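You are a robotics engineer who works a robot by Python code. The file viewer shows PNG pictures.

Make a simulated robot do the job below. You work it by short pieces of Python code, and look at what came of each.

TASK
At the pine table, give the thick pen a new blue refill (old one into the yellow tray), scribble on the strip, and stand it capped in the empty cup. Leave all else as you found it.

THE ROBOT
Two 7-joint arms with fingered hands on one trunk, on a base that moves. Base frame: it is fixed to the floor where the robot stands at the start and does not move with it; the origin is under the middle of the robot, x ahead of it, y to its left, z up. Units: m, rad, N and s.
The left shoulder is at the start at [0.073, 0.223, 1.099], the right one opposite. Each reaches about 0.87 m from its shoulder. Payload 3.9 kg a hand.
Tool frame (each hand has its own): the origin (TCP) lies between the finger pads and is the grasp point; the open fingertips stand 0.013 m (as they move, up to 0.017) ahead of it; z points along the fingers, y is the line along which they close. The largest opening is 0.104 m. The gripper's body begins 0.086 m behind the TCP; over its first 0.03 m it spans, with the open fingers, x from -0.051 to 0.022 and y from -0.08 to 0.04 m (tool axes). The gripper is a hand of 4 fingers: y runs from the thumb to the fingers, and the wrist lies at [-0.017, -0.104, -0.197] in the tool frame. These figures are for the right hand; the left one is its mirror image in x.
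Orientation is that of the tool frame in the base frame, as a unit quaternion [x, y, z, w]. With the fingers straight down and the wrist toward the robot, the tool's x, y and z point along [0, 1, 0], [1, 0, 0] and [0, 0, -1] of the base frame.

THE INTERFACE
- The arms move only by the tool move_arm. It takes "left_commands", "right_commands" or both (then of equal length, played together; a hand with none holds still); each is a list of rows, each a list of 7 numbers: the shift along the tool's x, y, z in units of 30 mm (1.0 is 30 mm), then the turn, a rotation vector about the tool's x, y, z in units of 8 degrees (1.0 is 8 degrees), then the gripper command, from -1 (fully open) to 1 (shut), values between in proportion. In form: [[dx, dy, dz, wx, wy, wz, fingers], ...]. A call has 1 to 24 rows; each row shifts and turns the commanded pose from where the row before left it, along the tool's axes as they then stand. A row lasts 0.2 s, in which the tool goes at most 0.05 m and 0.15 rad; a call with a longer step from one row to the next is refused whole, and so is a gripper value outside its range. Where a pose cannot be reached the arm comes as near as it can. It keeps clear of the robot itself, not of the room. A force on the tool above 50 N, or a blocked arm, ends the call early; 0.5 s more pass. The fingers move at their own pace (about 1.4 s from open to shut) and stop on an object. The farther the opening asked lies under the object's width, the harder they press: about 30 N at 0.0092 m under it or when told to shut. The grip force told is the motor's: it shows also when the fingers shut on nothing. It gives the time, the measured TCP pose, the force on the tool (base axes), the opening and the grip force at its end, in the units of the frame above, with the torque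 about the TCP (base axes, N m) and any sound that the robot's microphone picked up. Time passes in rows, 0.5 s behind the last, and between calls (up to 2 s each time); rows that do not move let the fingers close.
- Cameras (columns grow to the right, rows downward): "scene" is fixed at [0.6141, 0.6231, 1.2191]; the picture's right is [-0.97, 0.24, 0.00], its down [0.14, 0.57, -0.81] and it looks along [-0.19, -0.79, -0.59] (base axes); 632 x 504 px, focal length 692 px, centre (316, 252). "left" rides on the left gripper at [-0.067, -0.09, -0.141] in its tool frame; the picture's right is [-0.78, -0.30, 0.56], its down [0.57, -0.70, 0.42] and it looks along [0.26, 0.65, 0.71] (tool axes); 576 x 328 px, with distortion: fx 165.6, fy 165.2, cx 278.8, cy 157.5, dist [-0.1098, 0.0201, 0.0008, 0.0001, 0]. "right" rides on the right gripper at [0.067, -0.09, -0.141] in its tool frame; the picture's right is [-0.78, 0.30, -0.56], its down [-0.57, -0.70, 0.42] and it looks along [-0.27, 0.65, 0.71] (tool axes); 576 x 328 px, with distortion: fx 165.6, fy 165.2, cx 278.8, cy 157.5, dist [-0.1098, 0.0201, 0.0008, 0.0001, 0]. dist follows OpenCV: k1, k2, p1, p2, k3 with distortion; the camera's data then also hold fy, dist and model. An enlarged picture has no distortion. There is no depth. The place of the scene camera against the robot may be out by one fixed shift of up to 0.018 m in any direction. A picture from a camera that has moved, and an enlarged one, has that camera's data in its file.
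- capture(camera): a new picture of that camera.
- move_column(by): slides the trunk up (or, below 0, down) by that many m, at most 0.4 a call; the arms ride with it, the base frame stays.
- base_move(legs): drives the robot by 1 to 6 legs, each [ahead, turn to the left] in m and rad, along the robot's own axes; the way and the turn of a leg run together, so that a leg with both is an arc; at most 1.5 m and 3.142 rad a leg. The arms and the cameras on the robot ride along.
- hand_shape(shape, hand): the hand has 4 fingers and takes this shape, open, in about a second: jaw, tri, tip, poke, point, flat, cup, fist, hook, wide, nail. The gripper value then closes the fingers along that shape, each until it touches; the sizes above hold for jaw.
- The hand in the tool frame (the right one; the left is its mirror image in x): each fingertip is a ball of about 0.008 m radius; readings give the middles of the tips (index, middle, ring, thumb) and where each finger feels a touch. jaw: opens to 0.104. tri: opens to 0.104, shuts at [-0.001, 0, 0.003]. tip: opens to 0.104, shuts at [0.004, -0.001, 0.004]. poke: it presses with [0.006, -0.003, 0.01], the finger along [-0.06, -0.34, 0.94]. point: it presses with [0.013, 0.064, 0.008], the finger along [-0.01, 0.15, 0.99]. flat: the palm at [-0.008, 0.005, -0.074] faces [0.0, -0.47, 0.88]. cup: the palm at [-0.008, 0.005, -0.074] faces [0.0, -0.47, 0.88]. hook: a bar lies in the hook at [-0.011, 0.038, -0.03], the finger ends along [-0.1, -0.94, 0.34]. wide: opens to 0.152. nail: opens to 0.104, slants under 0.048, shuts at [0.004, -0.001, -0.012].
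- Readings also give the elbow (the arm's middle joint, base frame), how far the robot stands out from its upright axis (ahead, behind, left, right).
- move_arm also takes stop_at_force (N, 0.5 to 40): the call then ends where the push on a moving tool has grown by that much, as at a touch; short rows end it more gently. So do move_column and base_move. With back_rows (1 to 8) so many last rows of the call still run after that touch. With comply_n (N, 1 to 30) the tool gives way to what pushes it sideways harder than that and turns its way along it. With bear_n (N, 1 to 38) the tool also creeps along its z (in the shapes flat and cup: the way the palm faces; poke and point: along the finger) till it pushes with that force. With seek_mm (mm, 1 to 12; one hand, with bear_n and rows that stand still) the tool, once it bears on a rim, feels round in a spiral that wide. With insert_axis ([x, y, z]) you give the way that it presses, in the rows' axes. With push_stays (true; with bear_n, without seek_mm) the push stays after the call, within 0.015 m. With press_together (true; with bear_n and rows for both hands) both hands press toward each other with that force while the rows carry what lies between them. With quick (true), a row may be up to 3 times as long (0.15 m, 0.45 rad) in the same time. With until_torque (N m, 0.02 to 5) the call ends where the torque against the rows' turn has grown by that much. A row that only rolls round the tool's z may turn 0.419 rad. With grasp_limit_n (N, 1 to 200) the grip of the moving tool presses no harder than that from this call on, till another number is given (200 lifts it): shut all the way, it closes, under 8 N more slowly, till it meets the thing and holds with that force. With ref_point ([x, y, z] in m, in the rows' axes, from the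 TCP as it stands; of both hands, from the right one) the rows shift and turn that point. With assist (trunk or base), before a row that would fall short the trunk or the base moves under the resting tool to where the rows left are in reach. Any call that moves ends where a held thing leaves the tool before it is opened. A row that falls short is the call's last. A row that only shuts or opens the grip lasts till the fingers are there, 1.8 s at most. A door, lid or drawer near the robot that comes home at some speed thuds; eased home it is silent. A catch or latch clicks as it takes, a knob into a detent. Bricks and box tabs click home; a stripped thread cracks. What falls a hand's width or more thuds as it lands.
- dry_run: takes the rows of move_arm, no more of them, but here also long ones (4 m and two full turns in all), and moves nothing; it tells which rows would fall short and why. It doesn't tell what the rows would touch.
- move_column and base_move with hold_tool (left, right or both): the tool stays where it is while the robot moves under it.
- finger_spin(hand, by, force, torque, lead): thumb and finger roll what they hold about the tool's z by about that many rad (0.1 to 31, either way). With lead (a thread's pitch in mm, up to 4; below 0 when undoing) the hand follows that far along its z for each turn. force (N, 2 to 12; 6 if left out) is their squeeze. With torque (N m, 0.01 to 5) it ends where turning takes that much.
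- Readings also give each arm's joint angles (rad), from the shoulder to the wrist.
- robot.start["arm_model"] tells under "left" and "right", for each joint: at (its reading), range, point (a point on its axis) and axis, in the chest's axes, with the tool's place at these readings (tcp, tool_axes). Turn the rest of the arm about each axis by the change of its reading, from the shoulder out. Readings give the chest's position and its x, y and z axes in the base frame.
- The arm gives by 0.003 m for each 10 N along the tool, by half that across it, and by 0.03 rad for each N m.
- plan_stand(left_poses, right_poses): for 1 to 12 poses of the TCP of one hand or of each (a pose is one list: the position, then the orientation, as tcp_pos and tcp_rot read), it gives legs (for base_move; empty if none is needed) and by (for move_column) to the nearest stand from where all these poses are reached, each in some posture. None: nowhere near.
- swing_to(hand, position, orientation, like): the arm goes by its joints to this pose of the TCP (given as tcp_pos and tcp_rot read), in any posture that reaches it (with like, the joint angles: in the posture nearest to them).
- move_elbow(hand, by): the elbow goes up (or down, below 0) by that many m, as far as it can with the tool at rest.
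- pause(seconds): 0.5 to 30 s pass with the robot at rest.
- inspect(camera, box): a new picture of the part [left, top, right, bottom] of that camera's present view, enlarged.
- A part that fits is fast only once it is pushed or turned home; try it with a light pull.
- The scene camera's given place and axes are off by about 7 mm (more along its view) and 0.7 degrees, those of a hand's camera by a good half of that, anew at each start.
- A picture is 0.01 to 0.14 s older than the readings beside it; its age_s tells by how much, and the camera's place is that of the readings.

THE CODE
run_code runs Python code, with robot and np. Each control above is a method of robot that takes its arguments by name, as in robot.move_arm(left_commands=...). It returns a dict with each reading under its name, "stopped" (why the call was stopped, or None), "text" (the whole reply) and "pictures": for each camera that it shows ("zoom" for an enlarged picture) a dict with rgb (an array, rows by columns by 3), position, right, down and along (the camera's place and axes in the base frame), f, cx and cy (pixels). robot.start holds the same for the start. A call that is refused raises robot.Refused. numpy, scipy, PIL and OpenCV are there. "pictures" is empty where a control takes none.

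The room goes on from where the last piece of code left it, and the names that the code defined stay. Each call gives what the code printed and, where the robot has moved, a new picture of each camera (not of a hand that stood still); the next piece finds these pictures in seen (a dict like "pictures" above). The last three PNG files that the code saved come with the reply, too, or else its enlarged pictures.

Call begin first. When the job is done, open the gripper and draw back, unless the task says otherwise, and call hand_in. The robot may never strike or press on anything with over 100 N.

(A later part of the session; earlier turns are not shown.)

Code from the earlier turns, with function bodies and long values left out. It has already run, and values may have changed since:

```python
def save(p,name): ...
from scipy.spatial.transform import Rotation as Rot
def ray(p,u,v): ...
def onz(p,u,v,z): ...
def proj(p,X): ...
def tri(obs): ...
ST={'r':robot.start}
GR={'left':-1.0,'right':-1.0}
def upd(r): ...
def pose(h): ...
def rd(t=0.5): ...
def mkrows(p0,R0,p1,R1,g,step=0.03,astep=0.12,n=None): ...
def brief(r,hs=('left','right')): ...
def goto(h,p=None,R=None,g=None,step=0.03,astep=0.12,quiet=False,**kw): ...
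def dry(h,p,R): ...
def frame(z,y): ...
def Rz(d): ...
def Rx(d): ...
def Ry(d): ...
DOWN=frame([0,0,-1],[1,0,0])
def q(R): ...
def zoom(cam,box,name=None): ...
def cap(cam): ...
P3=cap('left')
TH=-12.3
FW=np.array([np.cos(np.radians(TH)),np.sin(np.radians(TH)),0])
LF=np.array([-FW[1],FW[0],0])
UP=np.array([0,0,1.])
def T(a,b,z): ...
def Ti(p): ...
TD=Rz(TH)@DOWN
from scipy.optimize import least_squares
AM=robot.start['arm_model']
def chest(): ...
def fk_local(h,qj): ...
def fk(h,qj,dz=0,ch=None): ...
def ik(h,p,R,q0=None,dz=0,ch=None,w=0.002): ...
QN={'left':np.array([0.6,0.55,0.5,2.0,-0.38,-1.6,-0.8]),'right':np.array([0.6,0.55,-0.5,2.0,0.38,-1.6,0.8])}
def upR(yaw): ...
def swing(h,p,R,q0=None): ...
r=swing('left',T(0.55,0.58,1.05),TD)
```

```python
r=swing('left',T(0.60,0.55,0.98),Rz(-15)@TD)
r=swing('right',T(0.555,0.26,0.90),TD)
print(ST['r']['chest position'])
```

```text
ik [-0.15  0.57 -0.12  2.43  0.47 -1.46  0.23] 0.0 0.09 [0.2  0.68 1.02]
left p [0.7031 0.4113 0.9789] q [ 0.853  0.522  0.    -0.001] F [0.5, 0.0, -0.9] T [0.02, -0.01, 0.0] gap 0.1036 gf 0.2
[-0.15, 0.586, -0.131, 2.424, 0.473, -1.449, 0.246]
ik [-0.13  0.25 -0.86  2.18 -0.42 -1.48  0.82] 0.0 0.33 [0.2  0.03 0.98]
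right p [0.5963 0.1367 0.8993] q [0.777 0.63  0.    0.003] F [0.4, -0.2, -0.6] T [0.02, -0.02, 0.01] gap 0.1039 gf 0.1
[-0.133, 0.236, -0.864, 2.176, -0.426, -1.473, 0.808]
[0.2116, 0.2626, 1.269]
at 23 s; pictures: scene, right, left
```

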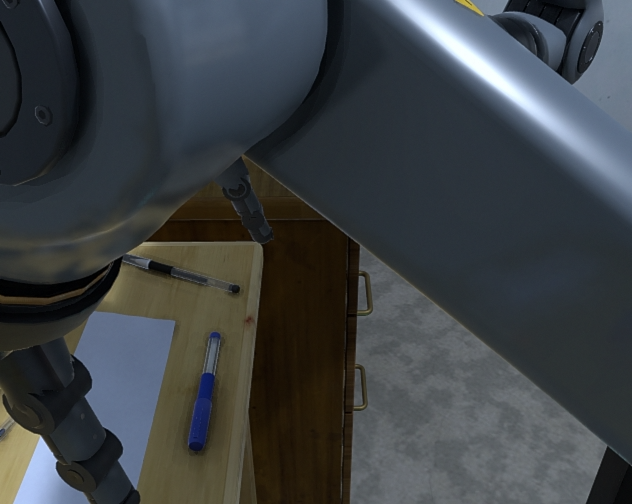

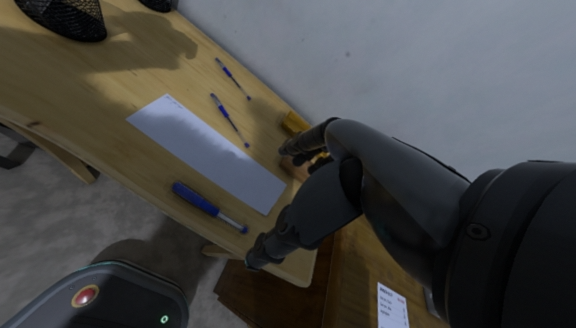

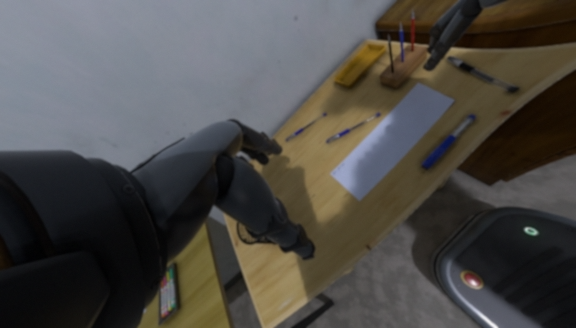

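```python
PARKL=(T(0.42,0.58,0.88),Rz(-40)@TD)
print(ik('left',*PARKL))
r=goto('left',*PARKL)
r=goto('right',T(0.555,0.26,0.82),TD,g=-0.0)
r=rd()
def zat(cam,X,half,name=None,base=None):
    p=base or cap(cam);u,v=proj(p,X);H,W=p['rgb'].shape[:2]
    hw=half;hh=half*H/W
    u=np.clip(u,hw,W-hw);v=np.clip(v,hh,H-hh)
    return zoom(cam,[u-hw,v-hh,u+hw,v+hh],name)
ZR=zat('right',T(0.555,0.285,0.747),85,'a.png')
ZL=zat('left',T(0.555,0.285,0.747),60,'b.png')
ZS=zat('scene',T(0.555,0.285,0.747),95,'c.png')
print(r['text'])
```

```text
(array([-0.5053, -0.3814,  0.3329,  2.4933,  0.515 , -1.7694, -1.1938]), np.float64(0.012844750592355094), np.float64(0.020000000000000073), array([0.1225, 0.4207, 1.014 ]))
left p [0.5339 0.4768 0.8796] q [0.947 0.322 0.002 0.003] F [0.0, -0.1, 0.9] T [0.01, -0.01, 0.0] gap 0.1036 gf 0.0
  err mm [-0.0168 -0.4137 -0.4   ] deg 0.44
right p [0.5994 0.1359 0.819 ] q [ 0.78   0.626 -0.001 -0.001] F [0.2, 0.4, -0.2] T [0.0, 0.01, 0.01] gap 0.0575 gf 5.7
  err mm [ 1.7518  0.1    -1.    ] deg 0.26
time: 27.7
left_tcp_pos: [0.5343, 0.4765, 0.8796]
left_tcp_rot: [0.946, 0.323, 0.001, 0.003]
left_contact_force: [0.6, 0.2, 0.0]
left_mean force: [-0.45, 0.2, 0.28]
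left_torque: [0.0, -0.01, 0.0]
left_finger_gap: 0.1036
left_grip_force: 0.1
left_shape: jaw
left_fingertips: [[-0.0118, 0.059, 0.0027], [0.0113, 0.06, 0.0051], [0.0346, 0.0608, 0.0002], [0.0001, -0.0601, 0.0016]]
left_joint angles: [-1.159, 1.536, 0.028, 2.471, 0.305, -0.225, 0.49]
left_elbow: [0.2888, 0.7538, 1.2992]
right_tcp_pos: [0.5995, 0.1362, 0.8195]
right_tcp_rot: [0.78, 0.626, 0.0, 0.0]
right_contact_force: [0.0, -0.1, 0.4]
right_mean force: [0.48, 0.05, -0.1]
right_torque: [-0.01, -0.02, 0.04]
right_finger_gap: 0.0465
right_grip_force: 0.0
right_shape: jaw
right_fingertips: [[0.0092, 0.0299, 0.0043], [-0.0108, 0.0323, 0.0029], [-0.0312, 0.0342, 0.0003], [0.0, -0.0298, 0.0035]]
right_joint angles: [-0.187, 0.257, -0.855, 1.976, -0.461, -1.237, 0.904]
right_elbow: [0.1834, -0.0113, 0.9851]
trunk travel left (down, up): [-0.721, 0.219]
robot x, y, heading: [0.2114, 0.2626, -0.209]
stands out: [0.473, 0.242, 0.574, 0.343]
chest position: [0.2113, 0.261, 1.2685]
chest axes: [[0.979, -0.2041, -0.0001], [0.2041, 0.979, -0.0001], [0.0001, 0.0001, 1.0]]
at 28 s; pictures: scene, right, left, a.png, b.png, c.png
```

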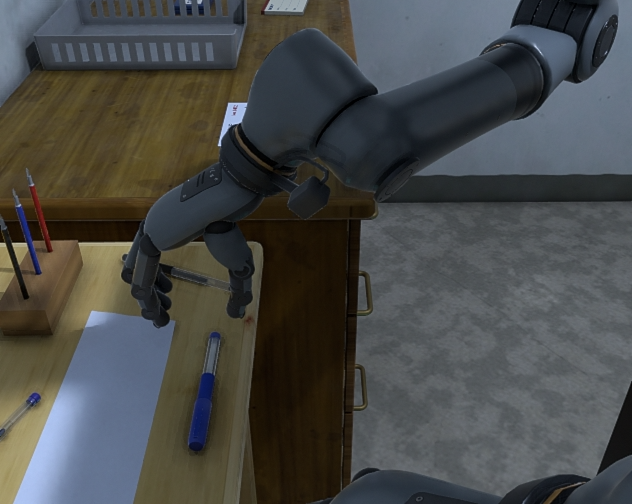

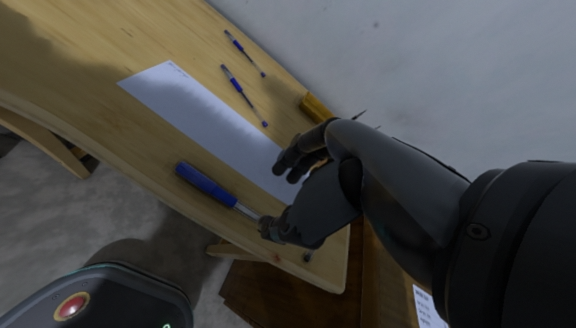

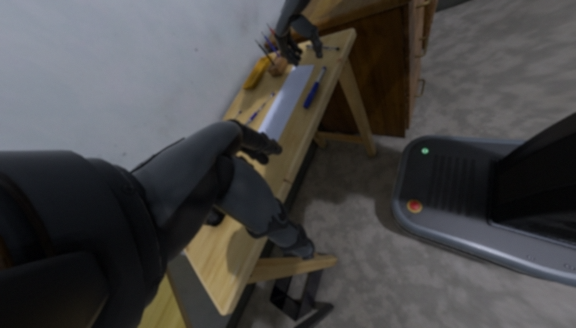

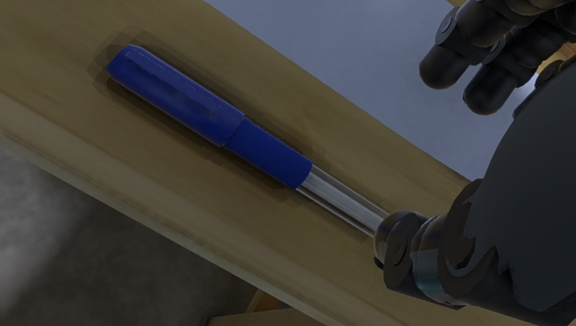

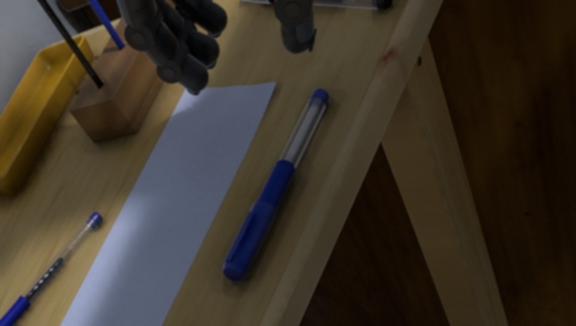

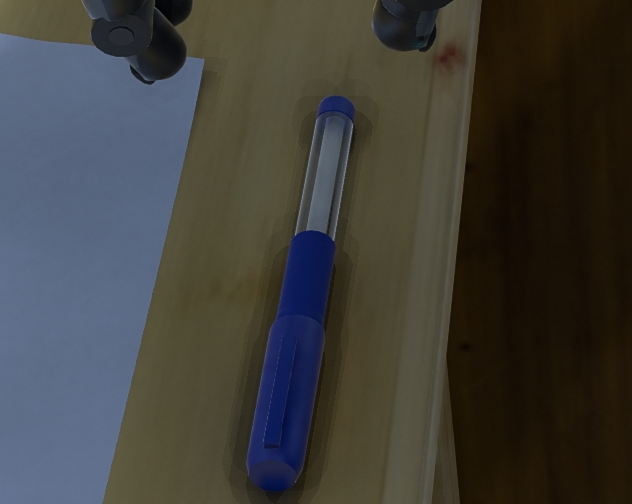

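```python
for nm,a,b,c in [('capend',(118,62),(234,272),(273,476)),('capmouth',(234,132),(265,210),(298,334)),('gripend',(302,173),(287,166),(315,246)),('tail',None,(321,94),(337,106))]:
    obs=[(ZL,*b),(ZS,*c)]+([(ZR,*a)] if a else [])
    X,e=tri(obs);print(nm,Ti(X),e)
    for o in obs:print('     ',Ti(onz(*o,0.747)))
print(tri([(ZL,276,82),(ZS,204,59)]))
```

```text
capend [0.5522 0.3633 0.75  ] [0.003  0.0056 0.0052]
      [0.5555 0.357  0.747 ]
      [0.5582 0.362  0.747 ]
      [0.5479 0.3648 0.747 ]
capmouth [0.5529 0.3133 0.7457] [0.002  0.0043 0.0048]
      [0.5532 0.3118 0.747 ]
      [0.5569 0.3149 0.747 ]
      [0.5473 0.3141 0.747 ]
gripend [0.5521 0.2796 0.7449] [0.0023 0.004  0.0042]
      [0.5516 0.2785 0.747 ]
      [0.5555 0.2825 0.747 ]
      [0.5469 0.2811 0.747 ]
tail [0.5558 0.2149 0.74  ] [0.0017 0.0017]
      [0.5502 0.2216 0.747 ]
      [0.5547 0.2249 0.747 ]
(array([0.6267, 0.0574, 0.7379]), array([0.0018, 0.0018]))
at 28 s; pictures: none, as the robot has not moved
```

```python
r=goto('right',T(0.551,0.261,0.775),TD,g=0.3)
r=rd()
r=goto('right',T(0.551,0.261,0.745),TD,step=0.003,stop_at_force=2.5)
r=rd();print(r['text'])
ZR=zat('right',T(0.552,0.27,0.747),70,'a.png')
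ZL=zat('left',T(0.552,0.27,0.747),48,'b.png')
ZS=zat('scene',T(0.555,0.27,0.747),70,'c.png')
```

```text
right p [0.5929 0.1379 0.7742] q [0.78  0.626 0.    0.   ] F [0.1, -0.1, -0.2] T [0.02, -0.01, -0.02] gap 0.0362 gf 0.1
  err mm [-1.053   0.2708 -0.8   ] deg 0.2
right p [0.5927 0.1378 0.7584] q [0.78  0.626 0.    0.   ] F [0.4, 0.4, 0.9] T [0.0, -0.02, 0.01] gap 0.0367 gf 0.0
STOPPED stopped in row 8 (right hand): the force on the tool changed by as much as was asked; the commanded pose now lies on the row's line, as far along as the tool got
  err mm [-1.253   0.1708 13.4   ] deg 0.2
time: 31.7
left_tcp_pos: [0.5342, 0.4765, 0.8795]
left_tcp_rot: [0.946, 0.323, 0.001, 0.003]
left_contact_force: [0.3, -1.1, 1.0]
left_mean force: [-0.12, -0.16, 0.4]
left_torque: [0.0, 0.0, -0.01]
left_finger_gap: 0.1036
left_grip_force: 0.1
left_shape: jaw
left_fingertips: [[-0.0118, 0.059, 0.0027], [0.0113, 0.06, 0.0051], [0.0346, 0.0608, 0.0002], [0.0001, -0.0601, 0.0016]]
left_joint angles: [-1.161, 1.536, 0.03, 2.471, 0.305, -0.225, 0.49]
left_elbow: [0.2888, 0.7538, 1.2992]
right_tcp_pos: [0.5927, 0.1379, 0.7585]
right_tcp_rot: [0.78, 0.626, 0.0, 0.0]
right_contact_force: [0.4, -0.3, 0.0]
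right_mean force: [0.15, -0.08, 0.18]
right_torque: [0.0, -0.01, -0.01]
right_finger_gap: 0.0374
right_grip_force: 0.0
right_shape: jaw
right_fingertips: [[0.0087, 0.0258, 0.0033], [-0.011, 0.0256, 0.0044], [-0.0325, 0.0258, -0.0002], [0.0003, -0.0272, 0.003]]
right_joint angles: [-0.195, 0.267, -0.867, 1.801, -0.508, -1.079, 1.011]
right_elbow: [0.1841, -0.0116, 0.987]
trunk travel left (down, up): [-0.722, 0.218]
robot x, y, heading: [0.2114, 0.2626, -0.209]
stands out: [0.464, 0.242, 0.574, 0.346]
chest position: [0.2108, 0.2628, 1.2684]
chest axes: [[0.979, -0.204, -0.0001], [0.204, 0.979, -0.0002], [0.0001, 0.0001, 1.0]]
at 32 s; pictures: scene, right, a.png, b.png, c.png
```

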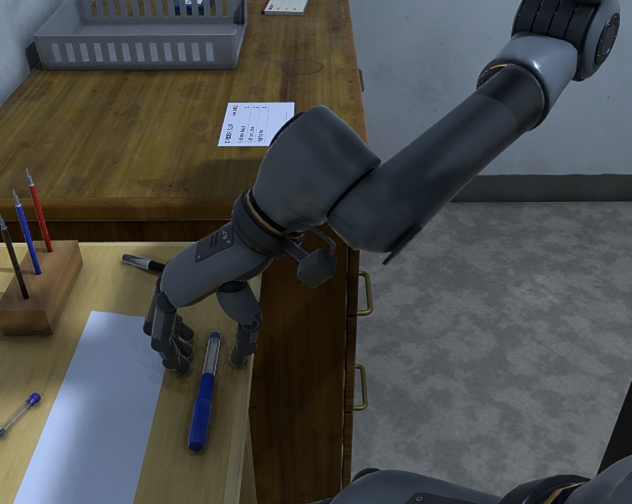

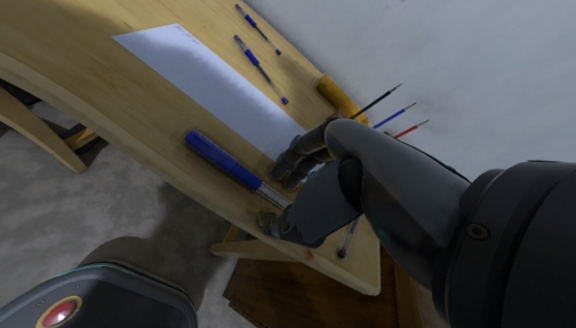

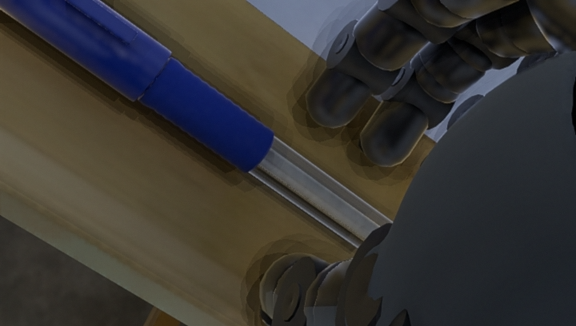

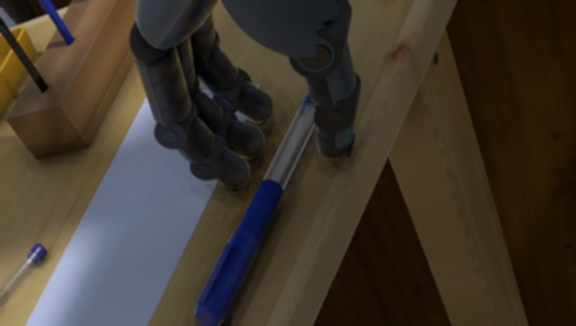

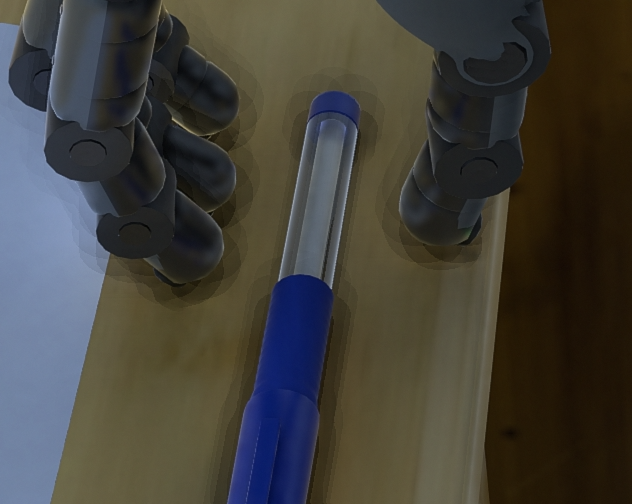

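```python
ZT=0.745
r=upd(robot.move_arm(right_commands=[[0,0,0.001/0.03,0,0,0,0.3],[0,0,0,0,0,0,0.55],[0,0,0,0,0,0,0.55]]));brief(r,('right',));print(r['right_fingertips'])
GR['right']=1.0
r=upd(robot.move_arm(right_commands=[[0,0,0,0,0,0,1.0]]*4,grasp_limit_n=12));brief(r,('right',));print(r['right_fingertips'])
ZS=zat('scene',T(0.555,0.27,0.747),70,'a.png')
p,R=pose('right')
r=goto('right',p+0.03*UP,step=0.006);print(r['right_fingertips'])
ZR=zat('right',T(0.552,0.27,0.78),70,'b.png')
ZS=zat('scene',T(0.555,0.28,0.78),90,'c.png')
```

```text
right p [0.5923 0.1378 0.7585] q [0.78  0.626 0.    0.   ] F [0.2, 0.4, -0.1] T [0.0, 0.07, -0.02] gap 0.0242 gf 0.0
  > right_touch: [-, -, -, [0.004, -0.0265, 0.0125]]
[[0.0099, 0.0199, 0.0035], [-0.0111, 0.0199, 0.0042], [-0.0316, 0.0199, 0.0002], [0.0003, -0.0221, 0.0029]]
right p [0.5923 0.1378 0.7587] q [0.78  0.626 0.    0.   ] F [-0.9, 0.3, 2.4] T [0.01, 0.01, 0.0] gap 0.0053 gf 11.0
  > right_touch: [[0.0084, 0.0031, 0.0049], -, [-0.0292, -0.0008, 0.0044], [0.0017, -0.0129, 0.0095]]
[[0.0083, 0.0094, 0.004], [-0.0109, 0.0085, 0.0037], [-0.0304, 0.0044, 0.0008], [-0.0006, -0.0166, 0.0035]]
right p [0.5923 0.1376 0.7694] q [0.78  0.626 0.    0.   ] F [-0.3, 0.6, -0.2] T [0.03, 0.0, -0.02] gap 0.0 gf 9.8
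STOPPED stopped in row 4 (right hand): the held thing left the tool; the commanded pose is now the measured one
  err mm [  0.   -0.2 -19.3] deg 0.0
[[0.0069, 0.0054, 0.0043], [-0.0112, 0.0037, 0.0039], [-0.0303, 0.0036, -0.0009], [-0.0001, -0.0088, 0.0033]]
at 36 s; pictures: scene, right, a.png, b.png, c.png
```

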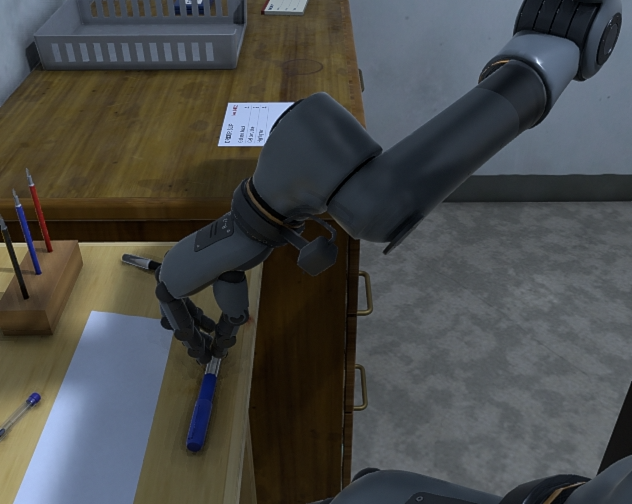

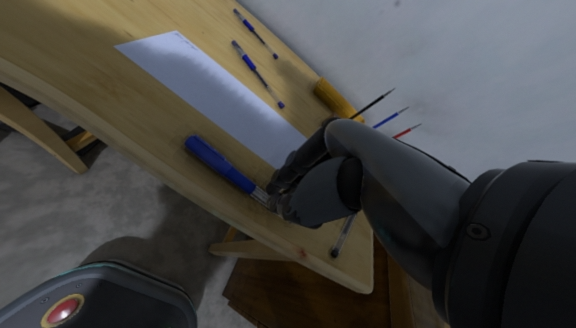

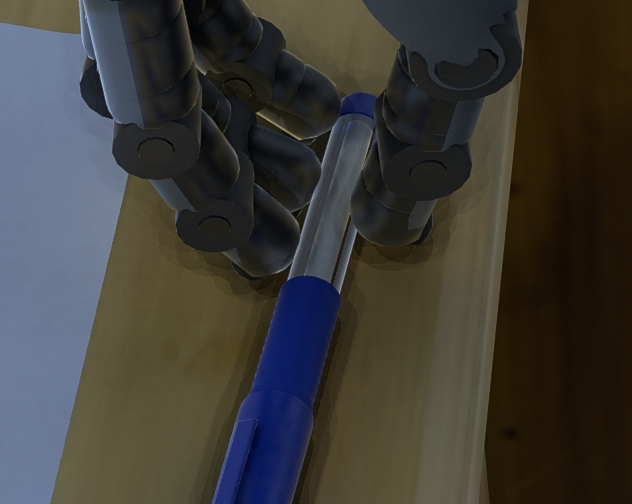

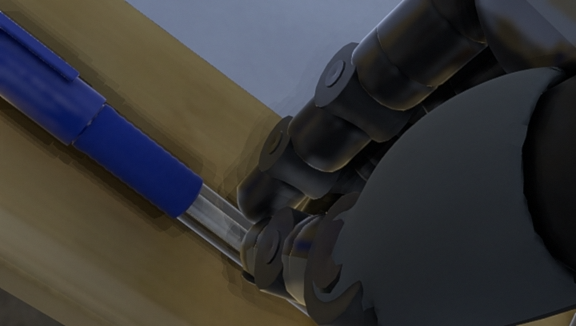

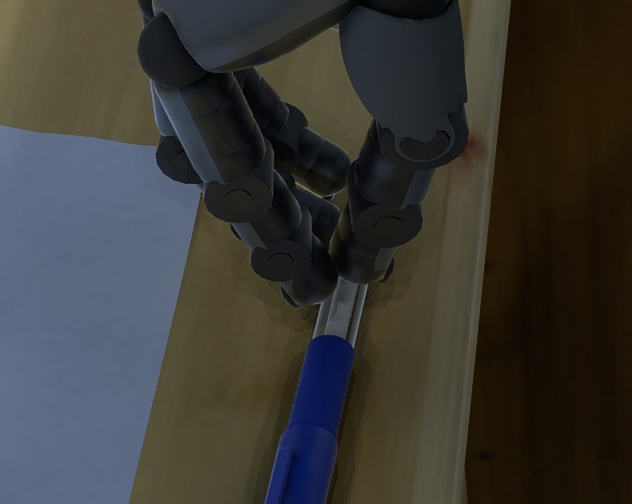

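```python
p,R=pose('right')
r=goto('right',p+0.05*UP,g=0.3)
r=upd(robot.hand_shape(shape='nail',hand='right'));GR['right']=-1
print(r['right_fingertips'],r['right_finger_gap'])
r=goto('right',T(0.552,0.322,0.80),TD,g=0.45);r=rd(1.0)
print(r['right_fingertips'],r['right_finger_gap'])
ZR=zat('right',T(0.552,0.3,0.76),80,'a.png')
ZL=zat('left',T(0.552,0.3,0.77),60,'b.png')
ZS=zat('scene',T(0.555,0.3,0.775),110,'c.png')
```

```text
right p [0.5924 0.1367 0.8204] q [0.78  0.626 0.    0.   ] F [-0.7, -0.7, -0.9] T [0.05, -0.01, 0.0] gap 0.032 gf 0.0
  err mm [ 0.1 -0.9  1. ] deg 0.0
[[0.0122, 0.0569, 0.0026], [-0.011, -0.0028, -0.0416], [-0.03, -0.008, -0.0498], [-0.0001, -0.0599, 0.0016]] 0.0982
right p [0.607  0.198  0.7992] q [0.78  0.626 0.    0.   ] F [1.0, 0.2, 0.0] T [0.0, -0.05, -0.01] gap 0.0355 gf 0.1
  err mm [-0.9249  0.9841 -0.8   ] deg 0.2
[[0.0087, 0.0205, -0.0121], [-0.0105, -0.0037, -0.045], [-0.0302, -0.0084, -0.0543], [-0.0003, -0.0236, -0.0127]] 0.0292
at 40 s; pictures: scene, right, a.png, b.png, c.png
```

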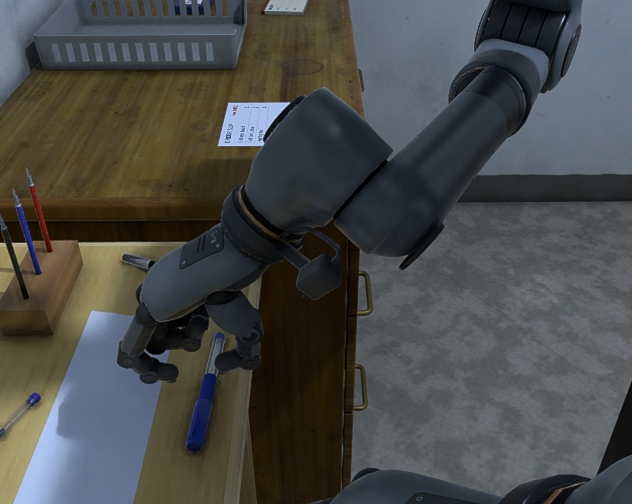

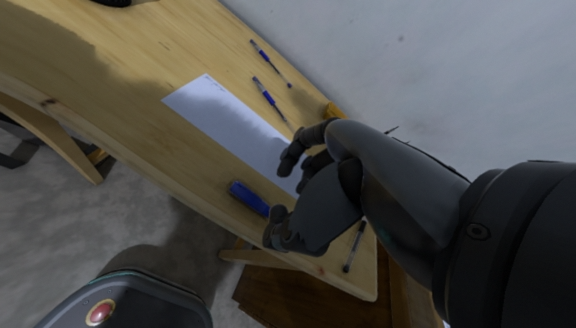

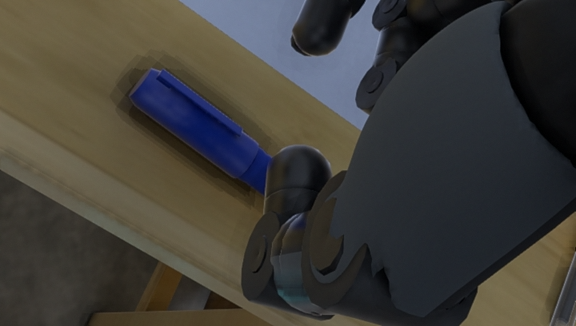

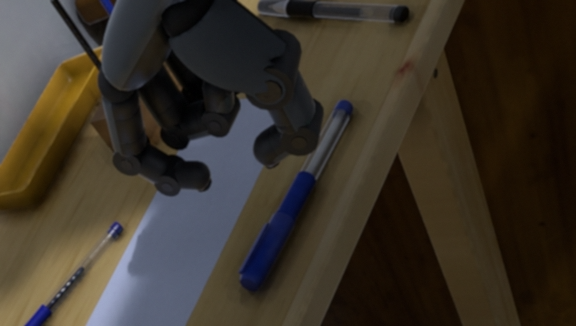

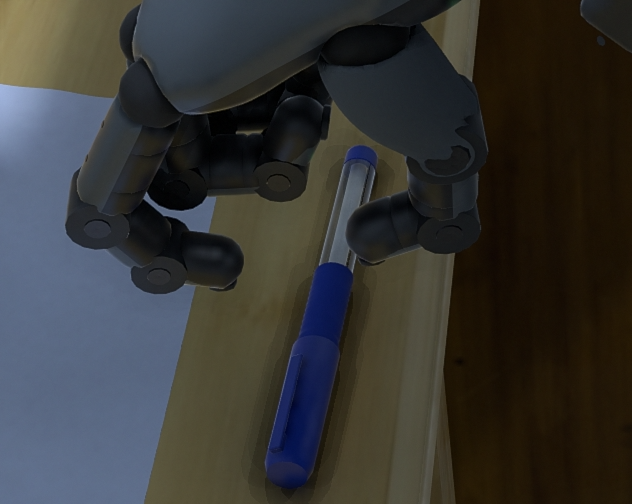

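```python
def tips(h):
    p,R=pose(h);return [p+R@np.array(t) for t in ST['r'][h+'_fingertips']]
tp=tips('right')
for nm,k,a,b,c in [('index',0,(320,26),(195,176),(217,259)),('thumb',3,(297,178),(270,147),(373,232))]:
    X,e=tri([(ZR,*a),(ZL,*b),(ZS,*c)]);print(nm,Ti(X),e,Ti(tp[k]),proj(ZR,tp[k]),proj(ZL,tp[k]),proj(ZS,tp[k]))
for nm,a,b,c in [('capend',(143,87),(250,281),(288,474)),('capmouth',(251,161),(284,216),(316,349)),('gripend',None,(306,178),(335,274)),('tail',None,(345,105),(360,154))]:
    obs=[(ZL,*b),(ZS,*c)]+([(ZR,*a)] if a else [])
    print(nm,[Ti(onz(*o,0.7515)) for o in obs])
```

```text
index [0.5792 0.3255 0.8007] [0.0012 0.0015 0.0016] [0.5716 0.331  0.8112] [317.5279  18.5903] [194.5897 169.0325] [235.505  241.0203]
thumb [0.5324 0.3142 0.7993] [0.0048 0.0032 0.0028] [0.5275 0.3222 0.8118] [299.5916 154.7712] [267.2989 141.57  ] [392.5828 214.7618]
capend [array([0.5535, 0.3604, 0.7515]), array([0.5588, 0.3657, 0.7515]), array([0.5485, 0.3591, 0.7515])]
capmouth [array([0.55  , 0.3129, 0.7515]), array([0.5557, 0.3184, 0.7515]), array([0.5459, 0.3096, 0.7515])]
gripend [array([0.5464, 0.2846, 0.7515]), array([0.5529, 0.2869, 0.7515])]
tail [array([0.5416, 0.2281, 0.7515]), array([0.5498, 0.2305, 0.7515])]
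at 40 s; pictures: none, as the robot has not moved
```

```python
RP=Rz(-4.5)@TD
r=goto('right',T(0.550,0.294,0.765),RP,g=0.45,step=0.015)
r=goto('right',T(0.550,0.294,0.735),RP,step=0.003,stop_at_force=2.5)
r=rd();brief(r,('right',));print(r['right_fingertips'])
ZR=zat('right',T(0.552,0.3,0.75),60,'a.png')
ZL=zat('left',T(0.552,0.3,0.75),48,'b.png')
ZS=zat('scene',T(0.555,0.3,0.75),70,'c.png')
```

```text
right p [0.6014 0.1694 0.7654] q [ 0.801  0.599  0.    -0.002] F [1.2, 0.1, 0.4] T [0.02, -0.01, -0.03] gap 0.0292 gf 0.0
  err mm [ 1.394  -0.6847  0.4   ] deg 0.44
right p [0.6007 0.1708 0.741 ] q [ 0.803  0.596 -0.002  0.   ] F [0.1, 0.7, 0.3] T [-0.02, 0.0, 0.0] gap 0.0292 gf 0.0
STOPPED stopped in row 11 (right hand): the force on the tool changed by as much as was asked; the commanded pose now lies on the row's line, as far along as the tool got
  > right_touch: [[0.0125, 0.0172, -0.0037], -, -, -]
  err mm [0.694  0.7153 6.    ] deg 0.23
right p [0.6006 0.1708 0.7411] q [ 0.803  0.596 -0.002  0.   ] F [0.0, -0.7, 0.3] T [0.01, -0.05, 0.0] gap 0.0293 gf 0.0
  > right_touch: [[0.0117, 0.0178, -0.004], -, -, -]
[[0.0087, 0.0205, -0.0121], [-0.0105, -0.0037, -0.045], [-0.0302, -0.0084, -0.0543], [-0.0003, -0.0236, -0.0127]]
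at 44 s; pictures: scene, right, a.png, b.png, c.png
```

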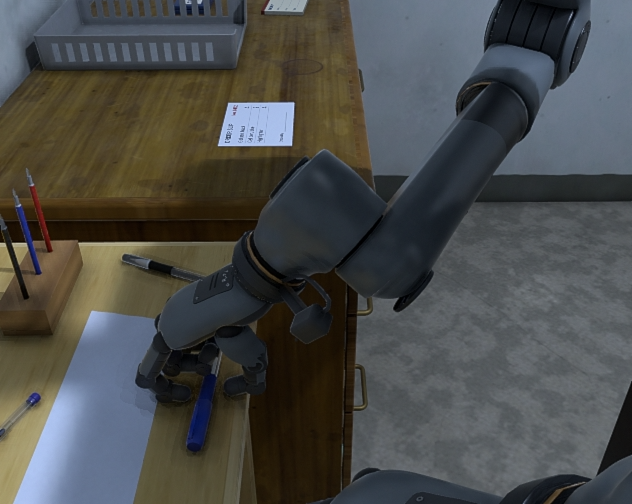

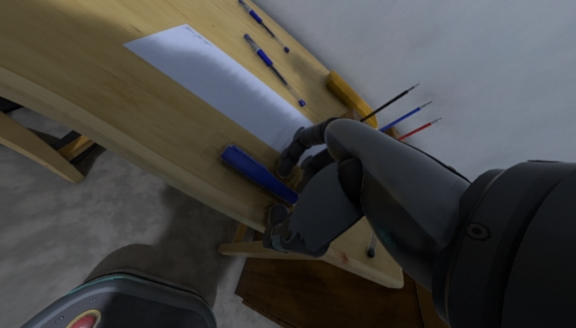

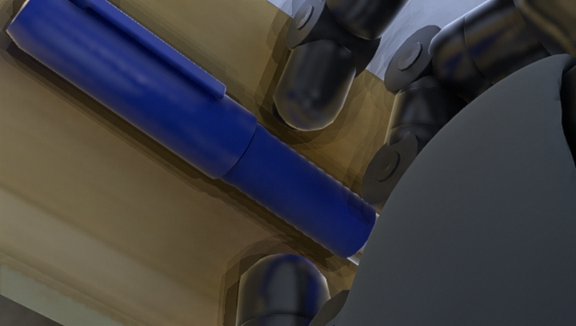

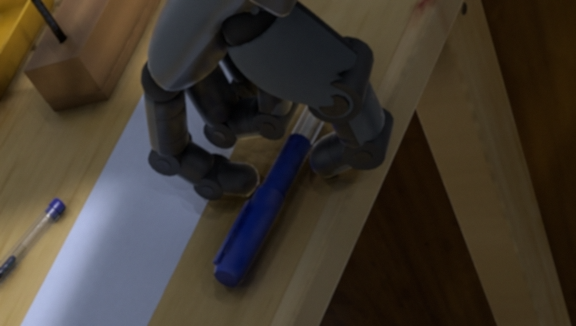

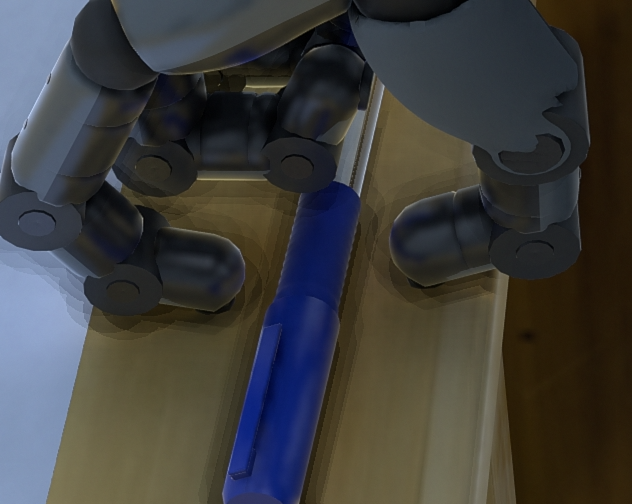

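```python
r=upd(robot.move_arm(right_commands=[[-0.002/0.03,0,-0.001/0.03,0,0,0,0.45],[0,0,0.001/0.03,0,0,0,0.45]]))
GR['right']=1.0
r=upd(robot.move_arm(right_commands=[[0,0,0,0,0,0,0.45]]*3+[[0,0,0,0,0,0,1.0]]*6,grasp_limit_n=6,bear_n=3));brief(r,('right',));print(r['right_fingertips'])
ZS=zat('scene',T(0.555,0.3,0.75),70,'a.png')
p,R=pose('right')
r=goto('right',p+0.024*UP,step=0.008);print(r['right_fingertips'])
ZR=zat('right',T(0.552,0.3,0.775),70,'b.png')
ZS=zat('scene',T(0.555,0.3,0.775),90,'c.png')
```

```text
right p [0.601  0.1673 0.7399] q [ 0.803  0.596 -0.002  0.   ] F [0.6, 0.5, 2.2] T [-0.04, -0.01, 0.0] gap 0.0096 gf 5.8
  > right_touch: [[0.0079, 0.0052, -0.0106], -, -, [0.0017, -0.0077, -0.0131]]
[[0.0081, 0.0095, -0.0131], [-0.0109, -0.0041, -0.0491], [-0.0298, -0.0068, -0.0579], [0.0013, -0.0149, -0.0141]]
right p [0.6006 0.1689 0.7629] q [ 0.803  0.596 -0.002  0.   ] F [0.6, 0.2, 0.0] T [-0.01, 0.0, 0.0] gap 0.0078 gf 5.6
  > right_touch: [[0.0065, 0.0026, -0.0128], -, -, [0.0018, -0.0082, -0.0126]]
  err mm [-0.4  1.6 -1. ] deg 0.0
[[0.0079, 0.0094, -0.0115], [-0.0105, -0.0025, -0.0567], [-0.0305, -0.0053, -0.0643], [-0.0004, -0.0155, -0.0134]]
at 49 s; pictures: scene, right, a.png, b.png, c.png
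```

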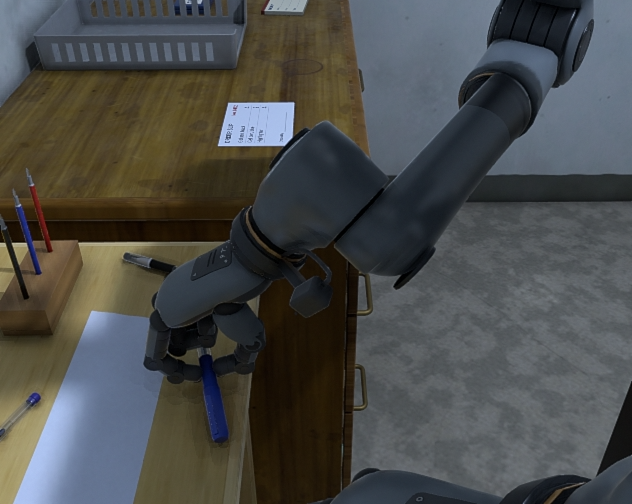

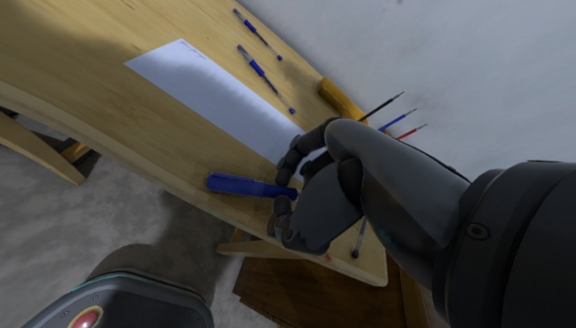

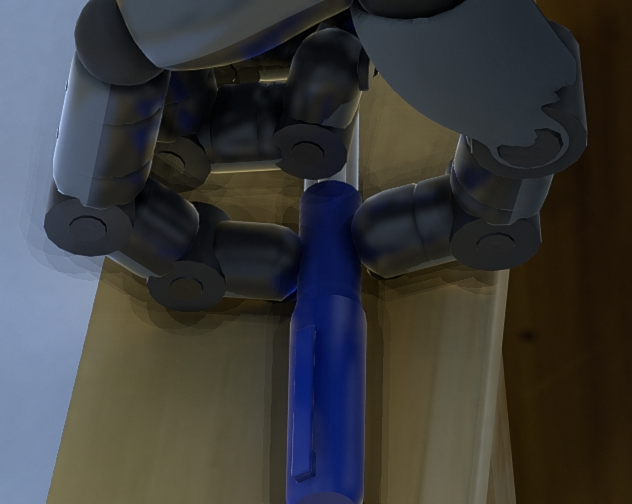

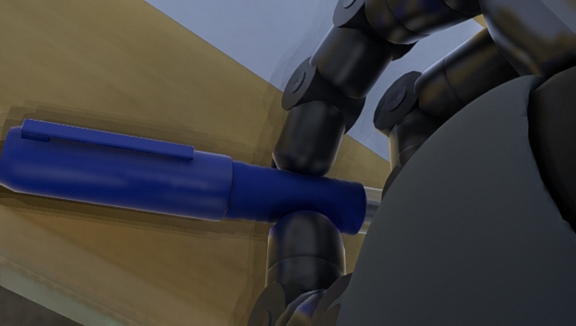

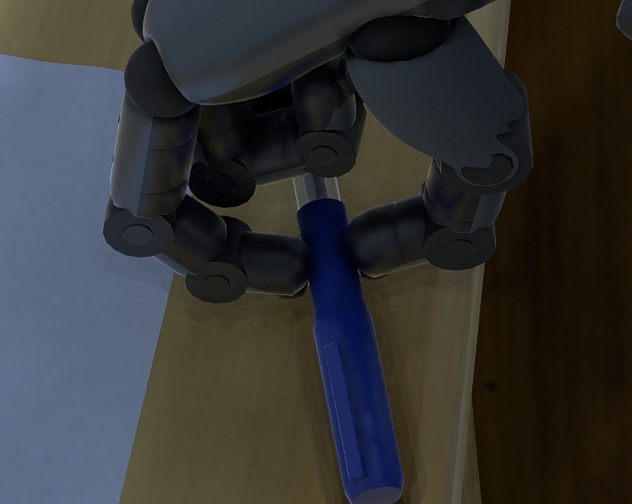

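```python
p,R=pose('right')
r=goto('right',p+0.02*UP+0.01*FW,step=0.004);print(r['right_fingertips'])
ZR=zat('right',T(0.56,0.31,0.785),80,'a.png')
ZL=zat('left',T(0.56,0.31,0.785),55,'b.png')
ZS=zat('scene',T(0.555,0.31,0.785),100,'c.png')
```

```text
right p [0.6102 0.166  0.783 ] q [ 0.803  0.596 -0.002  0.   ] F [-0.1, 0.3, 0.7] T [0.01, -0.03, 0.02] gap 0.0078 gf 6.2
  > right_touch: [[0.0062, 0.0037, -0.013], -, -, [0.0026, -0.0084, -0.0125]]
  err mm [-0.1705 -0.7697  0.1   ] deg 0.0
[[0.0079, 0.0094, -0.0115], [-0.0105, -0.0025, -0.0567], [-0.0305, -0.0053, -0.0643], [-0.0004, -0.0155, -0.0134]]
at 50 s; pictures: scene, right, a.png, b.png, c.png
```

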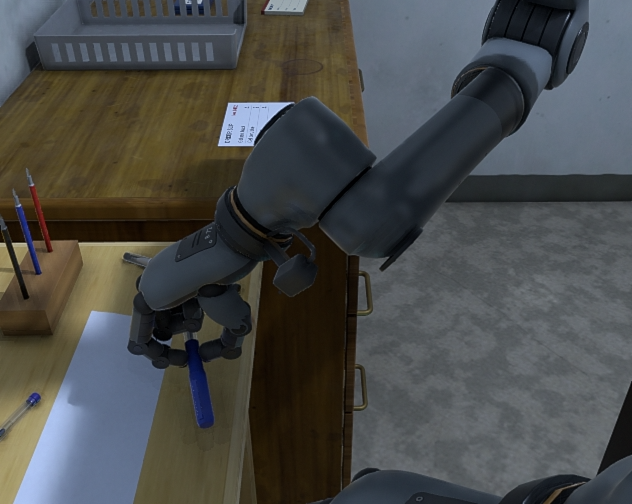

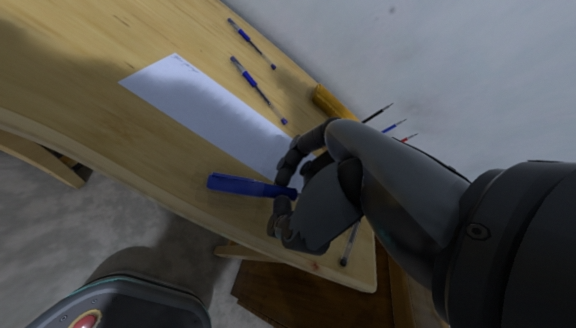

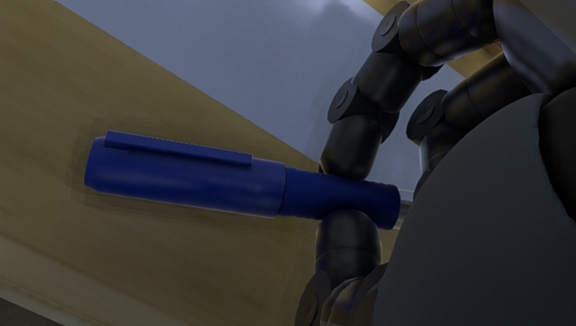

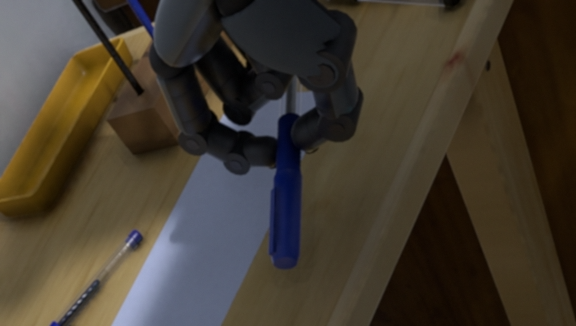

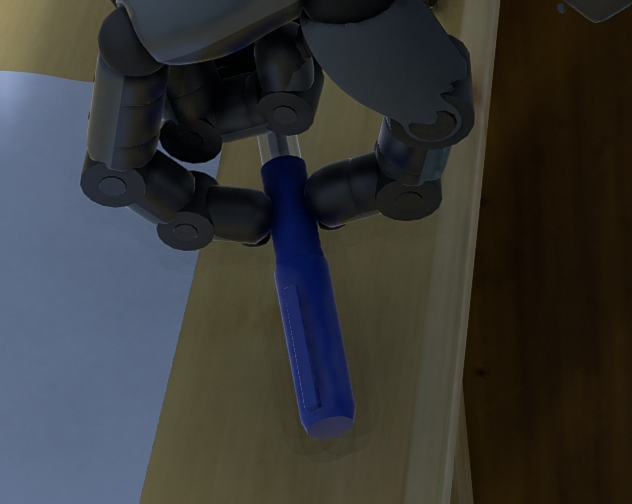

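```python
def corr(p,cam):
    p=dict(p)
    if cam=='scene': p['position']=np.array(p['position'])+SC_OFF
    return p
SC_OFF=T(-0.0054,-0.003,-0.003)
p,R=pose('right');pts=[]
for nm,a,b,c in [('capend',(92,163),(284,261),(329,425)),('capmouth',(280,190),(287,183),(301,270)),('gripend',(396,207),(290,121),(283,168))]:
    X,e=tri([(ZR,*a),(ZL,*b),(corr(ZS,'scene'),*c)]);print(nm,Ti(X),e,R.T@(X-p));pts.append(R.T@(X-p))
d=pts[0]-pts[2];d/=np.linalg.norm(d);print(d)
def upL(yaw): # left hand, pen (tool -x) up, z yawed
    z=Rz(yaw)@FW;return np.column_stack([-UP,np.cross(z,-UP),z])
def align(a,b):
    a=np.array(a,float)/np.linalg.norm(a);b=np.array(b,float)/np.linalg.norm(b);v=np.cross(a,b);s=np.linalg.norm(v)
    return np.eye(3) if s<1e-9 else Rot.from_rotvec(v/s*np.arctan2(s,a@b)).as_matrix()
for yaw in (50,70,90):
    RH=upR(yaw);RH=align(RH@d,UP)@RH
    print('R',yaw,ik('right',T(0.60,0.32,0.89),RH,np.array([-0.05,0.39,-0.91,1.48,0.84,0.5,1.])))
for yaw in (-40,-55,-70,-85):
    print('L',yaw,ik('left',T(0.60,0.33,0.85),upL(yaw),np.array([-0.05,0.39,0.91,1.48,-0.84,0.5,-1.])))
    print('L',yaw,ik('left',T(0.60,0.33,0.85),upL(yaw),np.array([-0.05,0.39,-0.91,1.48,0.84,0.5,-1.])))
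```

```text
capend [0.5399 0.3589 0.7731] [0.0034 0.0022 0.002 ] [ 0.0649 -0.0261  0.0098]
capmouth [0.5541 0.3106 0.78  ] [0.003  0.0031 0.001 ] [ 0.0179 -0.0081  0.0029]
gripend [0.5624 0.2768 0.7892] [0.0037 0.003  0.003 ] [-0.0152  0.0027 -0.0062]
[ 0.9246 -0.3333  0.1843]
R 50 (array([-0.191 ,  0.4057, -0.8978,  1.9119,  1.6401,  0.6631,  0.4727]), np.float64(8.597334576277996e-06), np.float64(0.6013625273660033), array([ 0.182 , -0.0133,  0.996 ]))
R 70 (array([-0.2741,  0.391 , -0.723 ,  1.9018,  1.1419,  0.1496,  0.9415]), np.float64(1.0819884622902685e-05), np.float64(0.6114498462903768), array([ 0.1602, -0.0118,  0.9993]))
R 90 (array([ 0.2073,  0.7892, -1.1592,  1.8069,  0.985 ,  0.3799,  1.5335]), np.float64(3.048581350090023e-06), np.float64(0.7063269342040868), array([ 0.2946, -0.1036,  1.0541]))
L -40 (array([-0.1197,  0.4012, -0.921 ,  1.3962, -1.8888, -0.9281, -2.414 ]), np.float64(1.247474139187009e-05), np.float64(0.5879514865422228), array([0.1978, 0.6163, 0.9935]))
L -40 (array([-0.1987,  0.3836, -0.9188,  1.7784,  1.4571,  0.8556,  0.2881]), np.float64(1.7661762366663366e-06), np.float64(0.7348372992677137), array([0.1734, 0.6105, 0.9943]))
L -55 (array([ 0.0221,  0.6075, -1.0255,  1.4381, -1.933 , -0.8044, -2.2025]), np.float64(7.265385826595004e-06), np.float64(0.7994748726646685), array([0.2387, 0.6696, 1.0173]))
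L -55 (array([-0.1549,  0.5268, -0.9103,  1.8098,  1.3778,  0.6318,  0.4738]), np.float64(1.8023692987546537e-06), np.float64(0.703442839741862), array([0.1873, 0.6499, 1.0079]))
L -70 (array([ 0.2747,  0.7763, -1.2476,  1.4181, -1.996 , -0.7849, -1.9221]), np.float64(4.6836871871654755e-06), np.float64(0.8662911254665622), array([0.3041, 0.7047, 1.0556]))
L -70 (array([-0.0105,  0.6823, -1.0126,  1.7747,  1.2   ,  0.5411,  0.8061]), np.float64(2.387475711739551e-06), np.float64(0.7385503486461835), array([0.229 , 0.6883, 1.0284]))
L -85 (array([-0.2593,  0.3577, -0.3986,  1.6634, -1.5684,  0.4408, -2.982 ]), np.float64(0.0773797291581439), np.float64(0.020000002353228297), array([0.1641, 0.6144, 0.9971]))
L -85 (array([ 0.2306,  0.8055, -1.2421,  1.6681,  0.9626,  0.6035,  1.2167]), np.float64(5.0233720550851836e-06), np.float64(0.8452150384040016), array([0.2911, 0.7122, 1.0576]))
at 50 s; pictures: none, as the robot has not moved
```

```python
def poses2rows(P,g,p0=None,R0=None):
    rows=[]
    for (p1,R1) in P:
        rows+=mkrows(p0,R0,p1,R1,g,0.045,0.14);p0,R0=p1,R1
    return rows
def jplan(h,p,R,q0=None,n=22,lift=0.0):
    qa=np.array(ST['r'][h+'_joint angles']);x,e,m,el=ik(h,p,R,q0)
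    print('ik',x.round(2),round(e,4),round(m,2),el.round(2));assert e<0.003
    p0,R0=pose(h);P=[]
    for s in np.linspace(0,1,n+1)[1:]:
        _,RR,_=fk(h,qa+(x-qa)*s)
        P.append((p0+(p-p0)*s+lift*np.sin(np.pi*s)*UP,RR))
    P[-1]=(p,R)
    return poses2rows(P,GR[h],p0,R0)
def run(h,rows,**kw):
    for i in range(0,len(rows),24):
        r=upd(robot.move_arm(**{h+'_commands':rows[i:i+24]},**kw))
        if r['stopped'] or 'out of reach' in r['text']:break
    brief(r,(h,));print(r[h+'_joint angles']);return r
p,R=pose('right')
r=goto('right',T(0.60,0.31,0.86),step=0.01)
RH=upR(65);RH=align(RH@d,UP)@RH
rows=jplan('right',T(0.60,0.31,0.89),RH,np.array([-0.05,0.39,-0.91,1.48,0.84,0.5,1.]))
print(len(rows));print(robot.dry_run(right_commands=rows[:24])['text'])
```

```text
right p [0.6518 0.1748 0.8613] q [ 0.803  0.596 -0.002  0.001] F [0.8, 0.6, 0.4] T [-0.02, 0.0, 0.01] gap 0.0078 gf 5.6
  > right_touch: [[0.0052, 0.0035, -0.0128], -, -, [0.0021, -0.0076, -0.0126]]
  err mm [-0.4668 -0.2659  1.3   ] deg 0.11
ik [-0.21  0.5  -0.8   1.94  1.51  0.33  0.67] 0.0 0.58 [ 0.18 -0.04  1.01]
22
every row is in reach
right fingertips at the last pose, as now bent (base frame): [[0.653, 0.158, 0.891], [0.613, 0.137, 0.869], [0.604, 0.139, 0.851], [0.632, 0.172, 0.892]]
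at 52 s; pictures: scene, right
```

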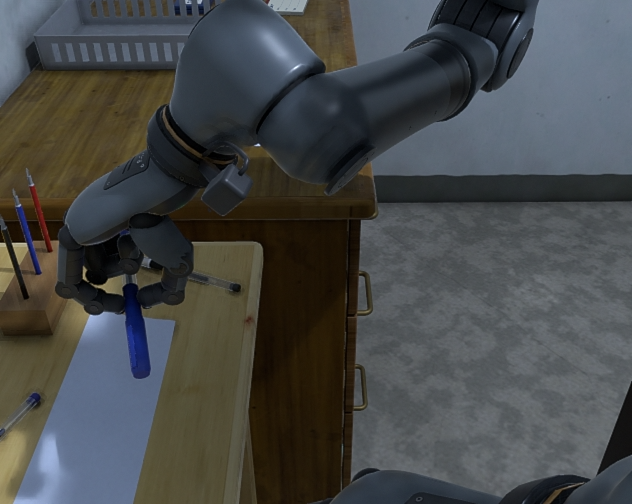

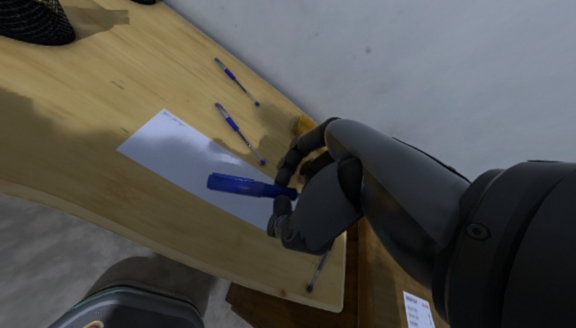

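```python
r=run('right',rows)
QLU=np.array([-0.1549,0.5268,-0.9103,1.8098,1.3778,0.6318,0.4738])
RLU=upL(-55)
```

```text
right p [0.6536 0.1749 0.8893] q [ 0.615  0.171  0.629 -0.444] F [-0.4, 0.0, -0.5] T [0.03, -0.01, 0.02] gap 0.0073 gf 5.7
  > right_touch: [[0.0066, 0.0031, -0.0122], -, -, [0.0021, -0.0073, -0.0121]]
[-0.452, 0.134, -0.424, 1.913, 1.869, -0.187, 0.038]
at 57 s; pictures: scene, right
```

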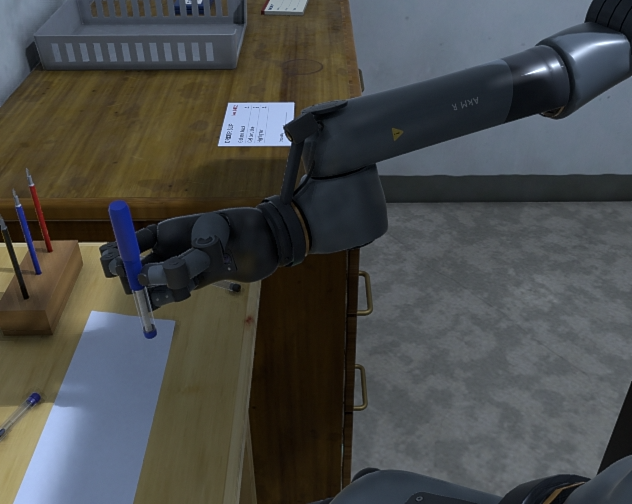

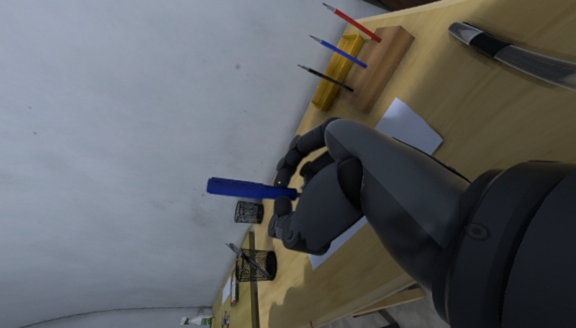

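```python
r=swing('left',T(0.47,0.47,0.90),RLU,QLU)
```

```text
ik [-0.33  1.18 -1.09  2.19  1.31  1.01  0.71] 0.0 0.32 [0.16 0.78 1.14]
left p [0.5586 0.3583 0.9007] q [ 0.391  0.588 -0.392  0.59 ] F [-0.1, 0.7, 0.2] T [0.01, 0.02, 0.03] gap 0.1037 gf 0.1
  > right_touch: [[0.0063, 0.0036, -0.0122], -, -, [0.0027, -0.0087, -0.0116]]
[-0.368, 1.168, -1.044, 2.194, 1.292, 0.986, 0.717]
at 59 s; pictures: scene, left
```

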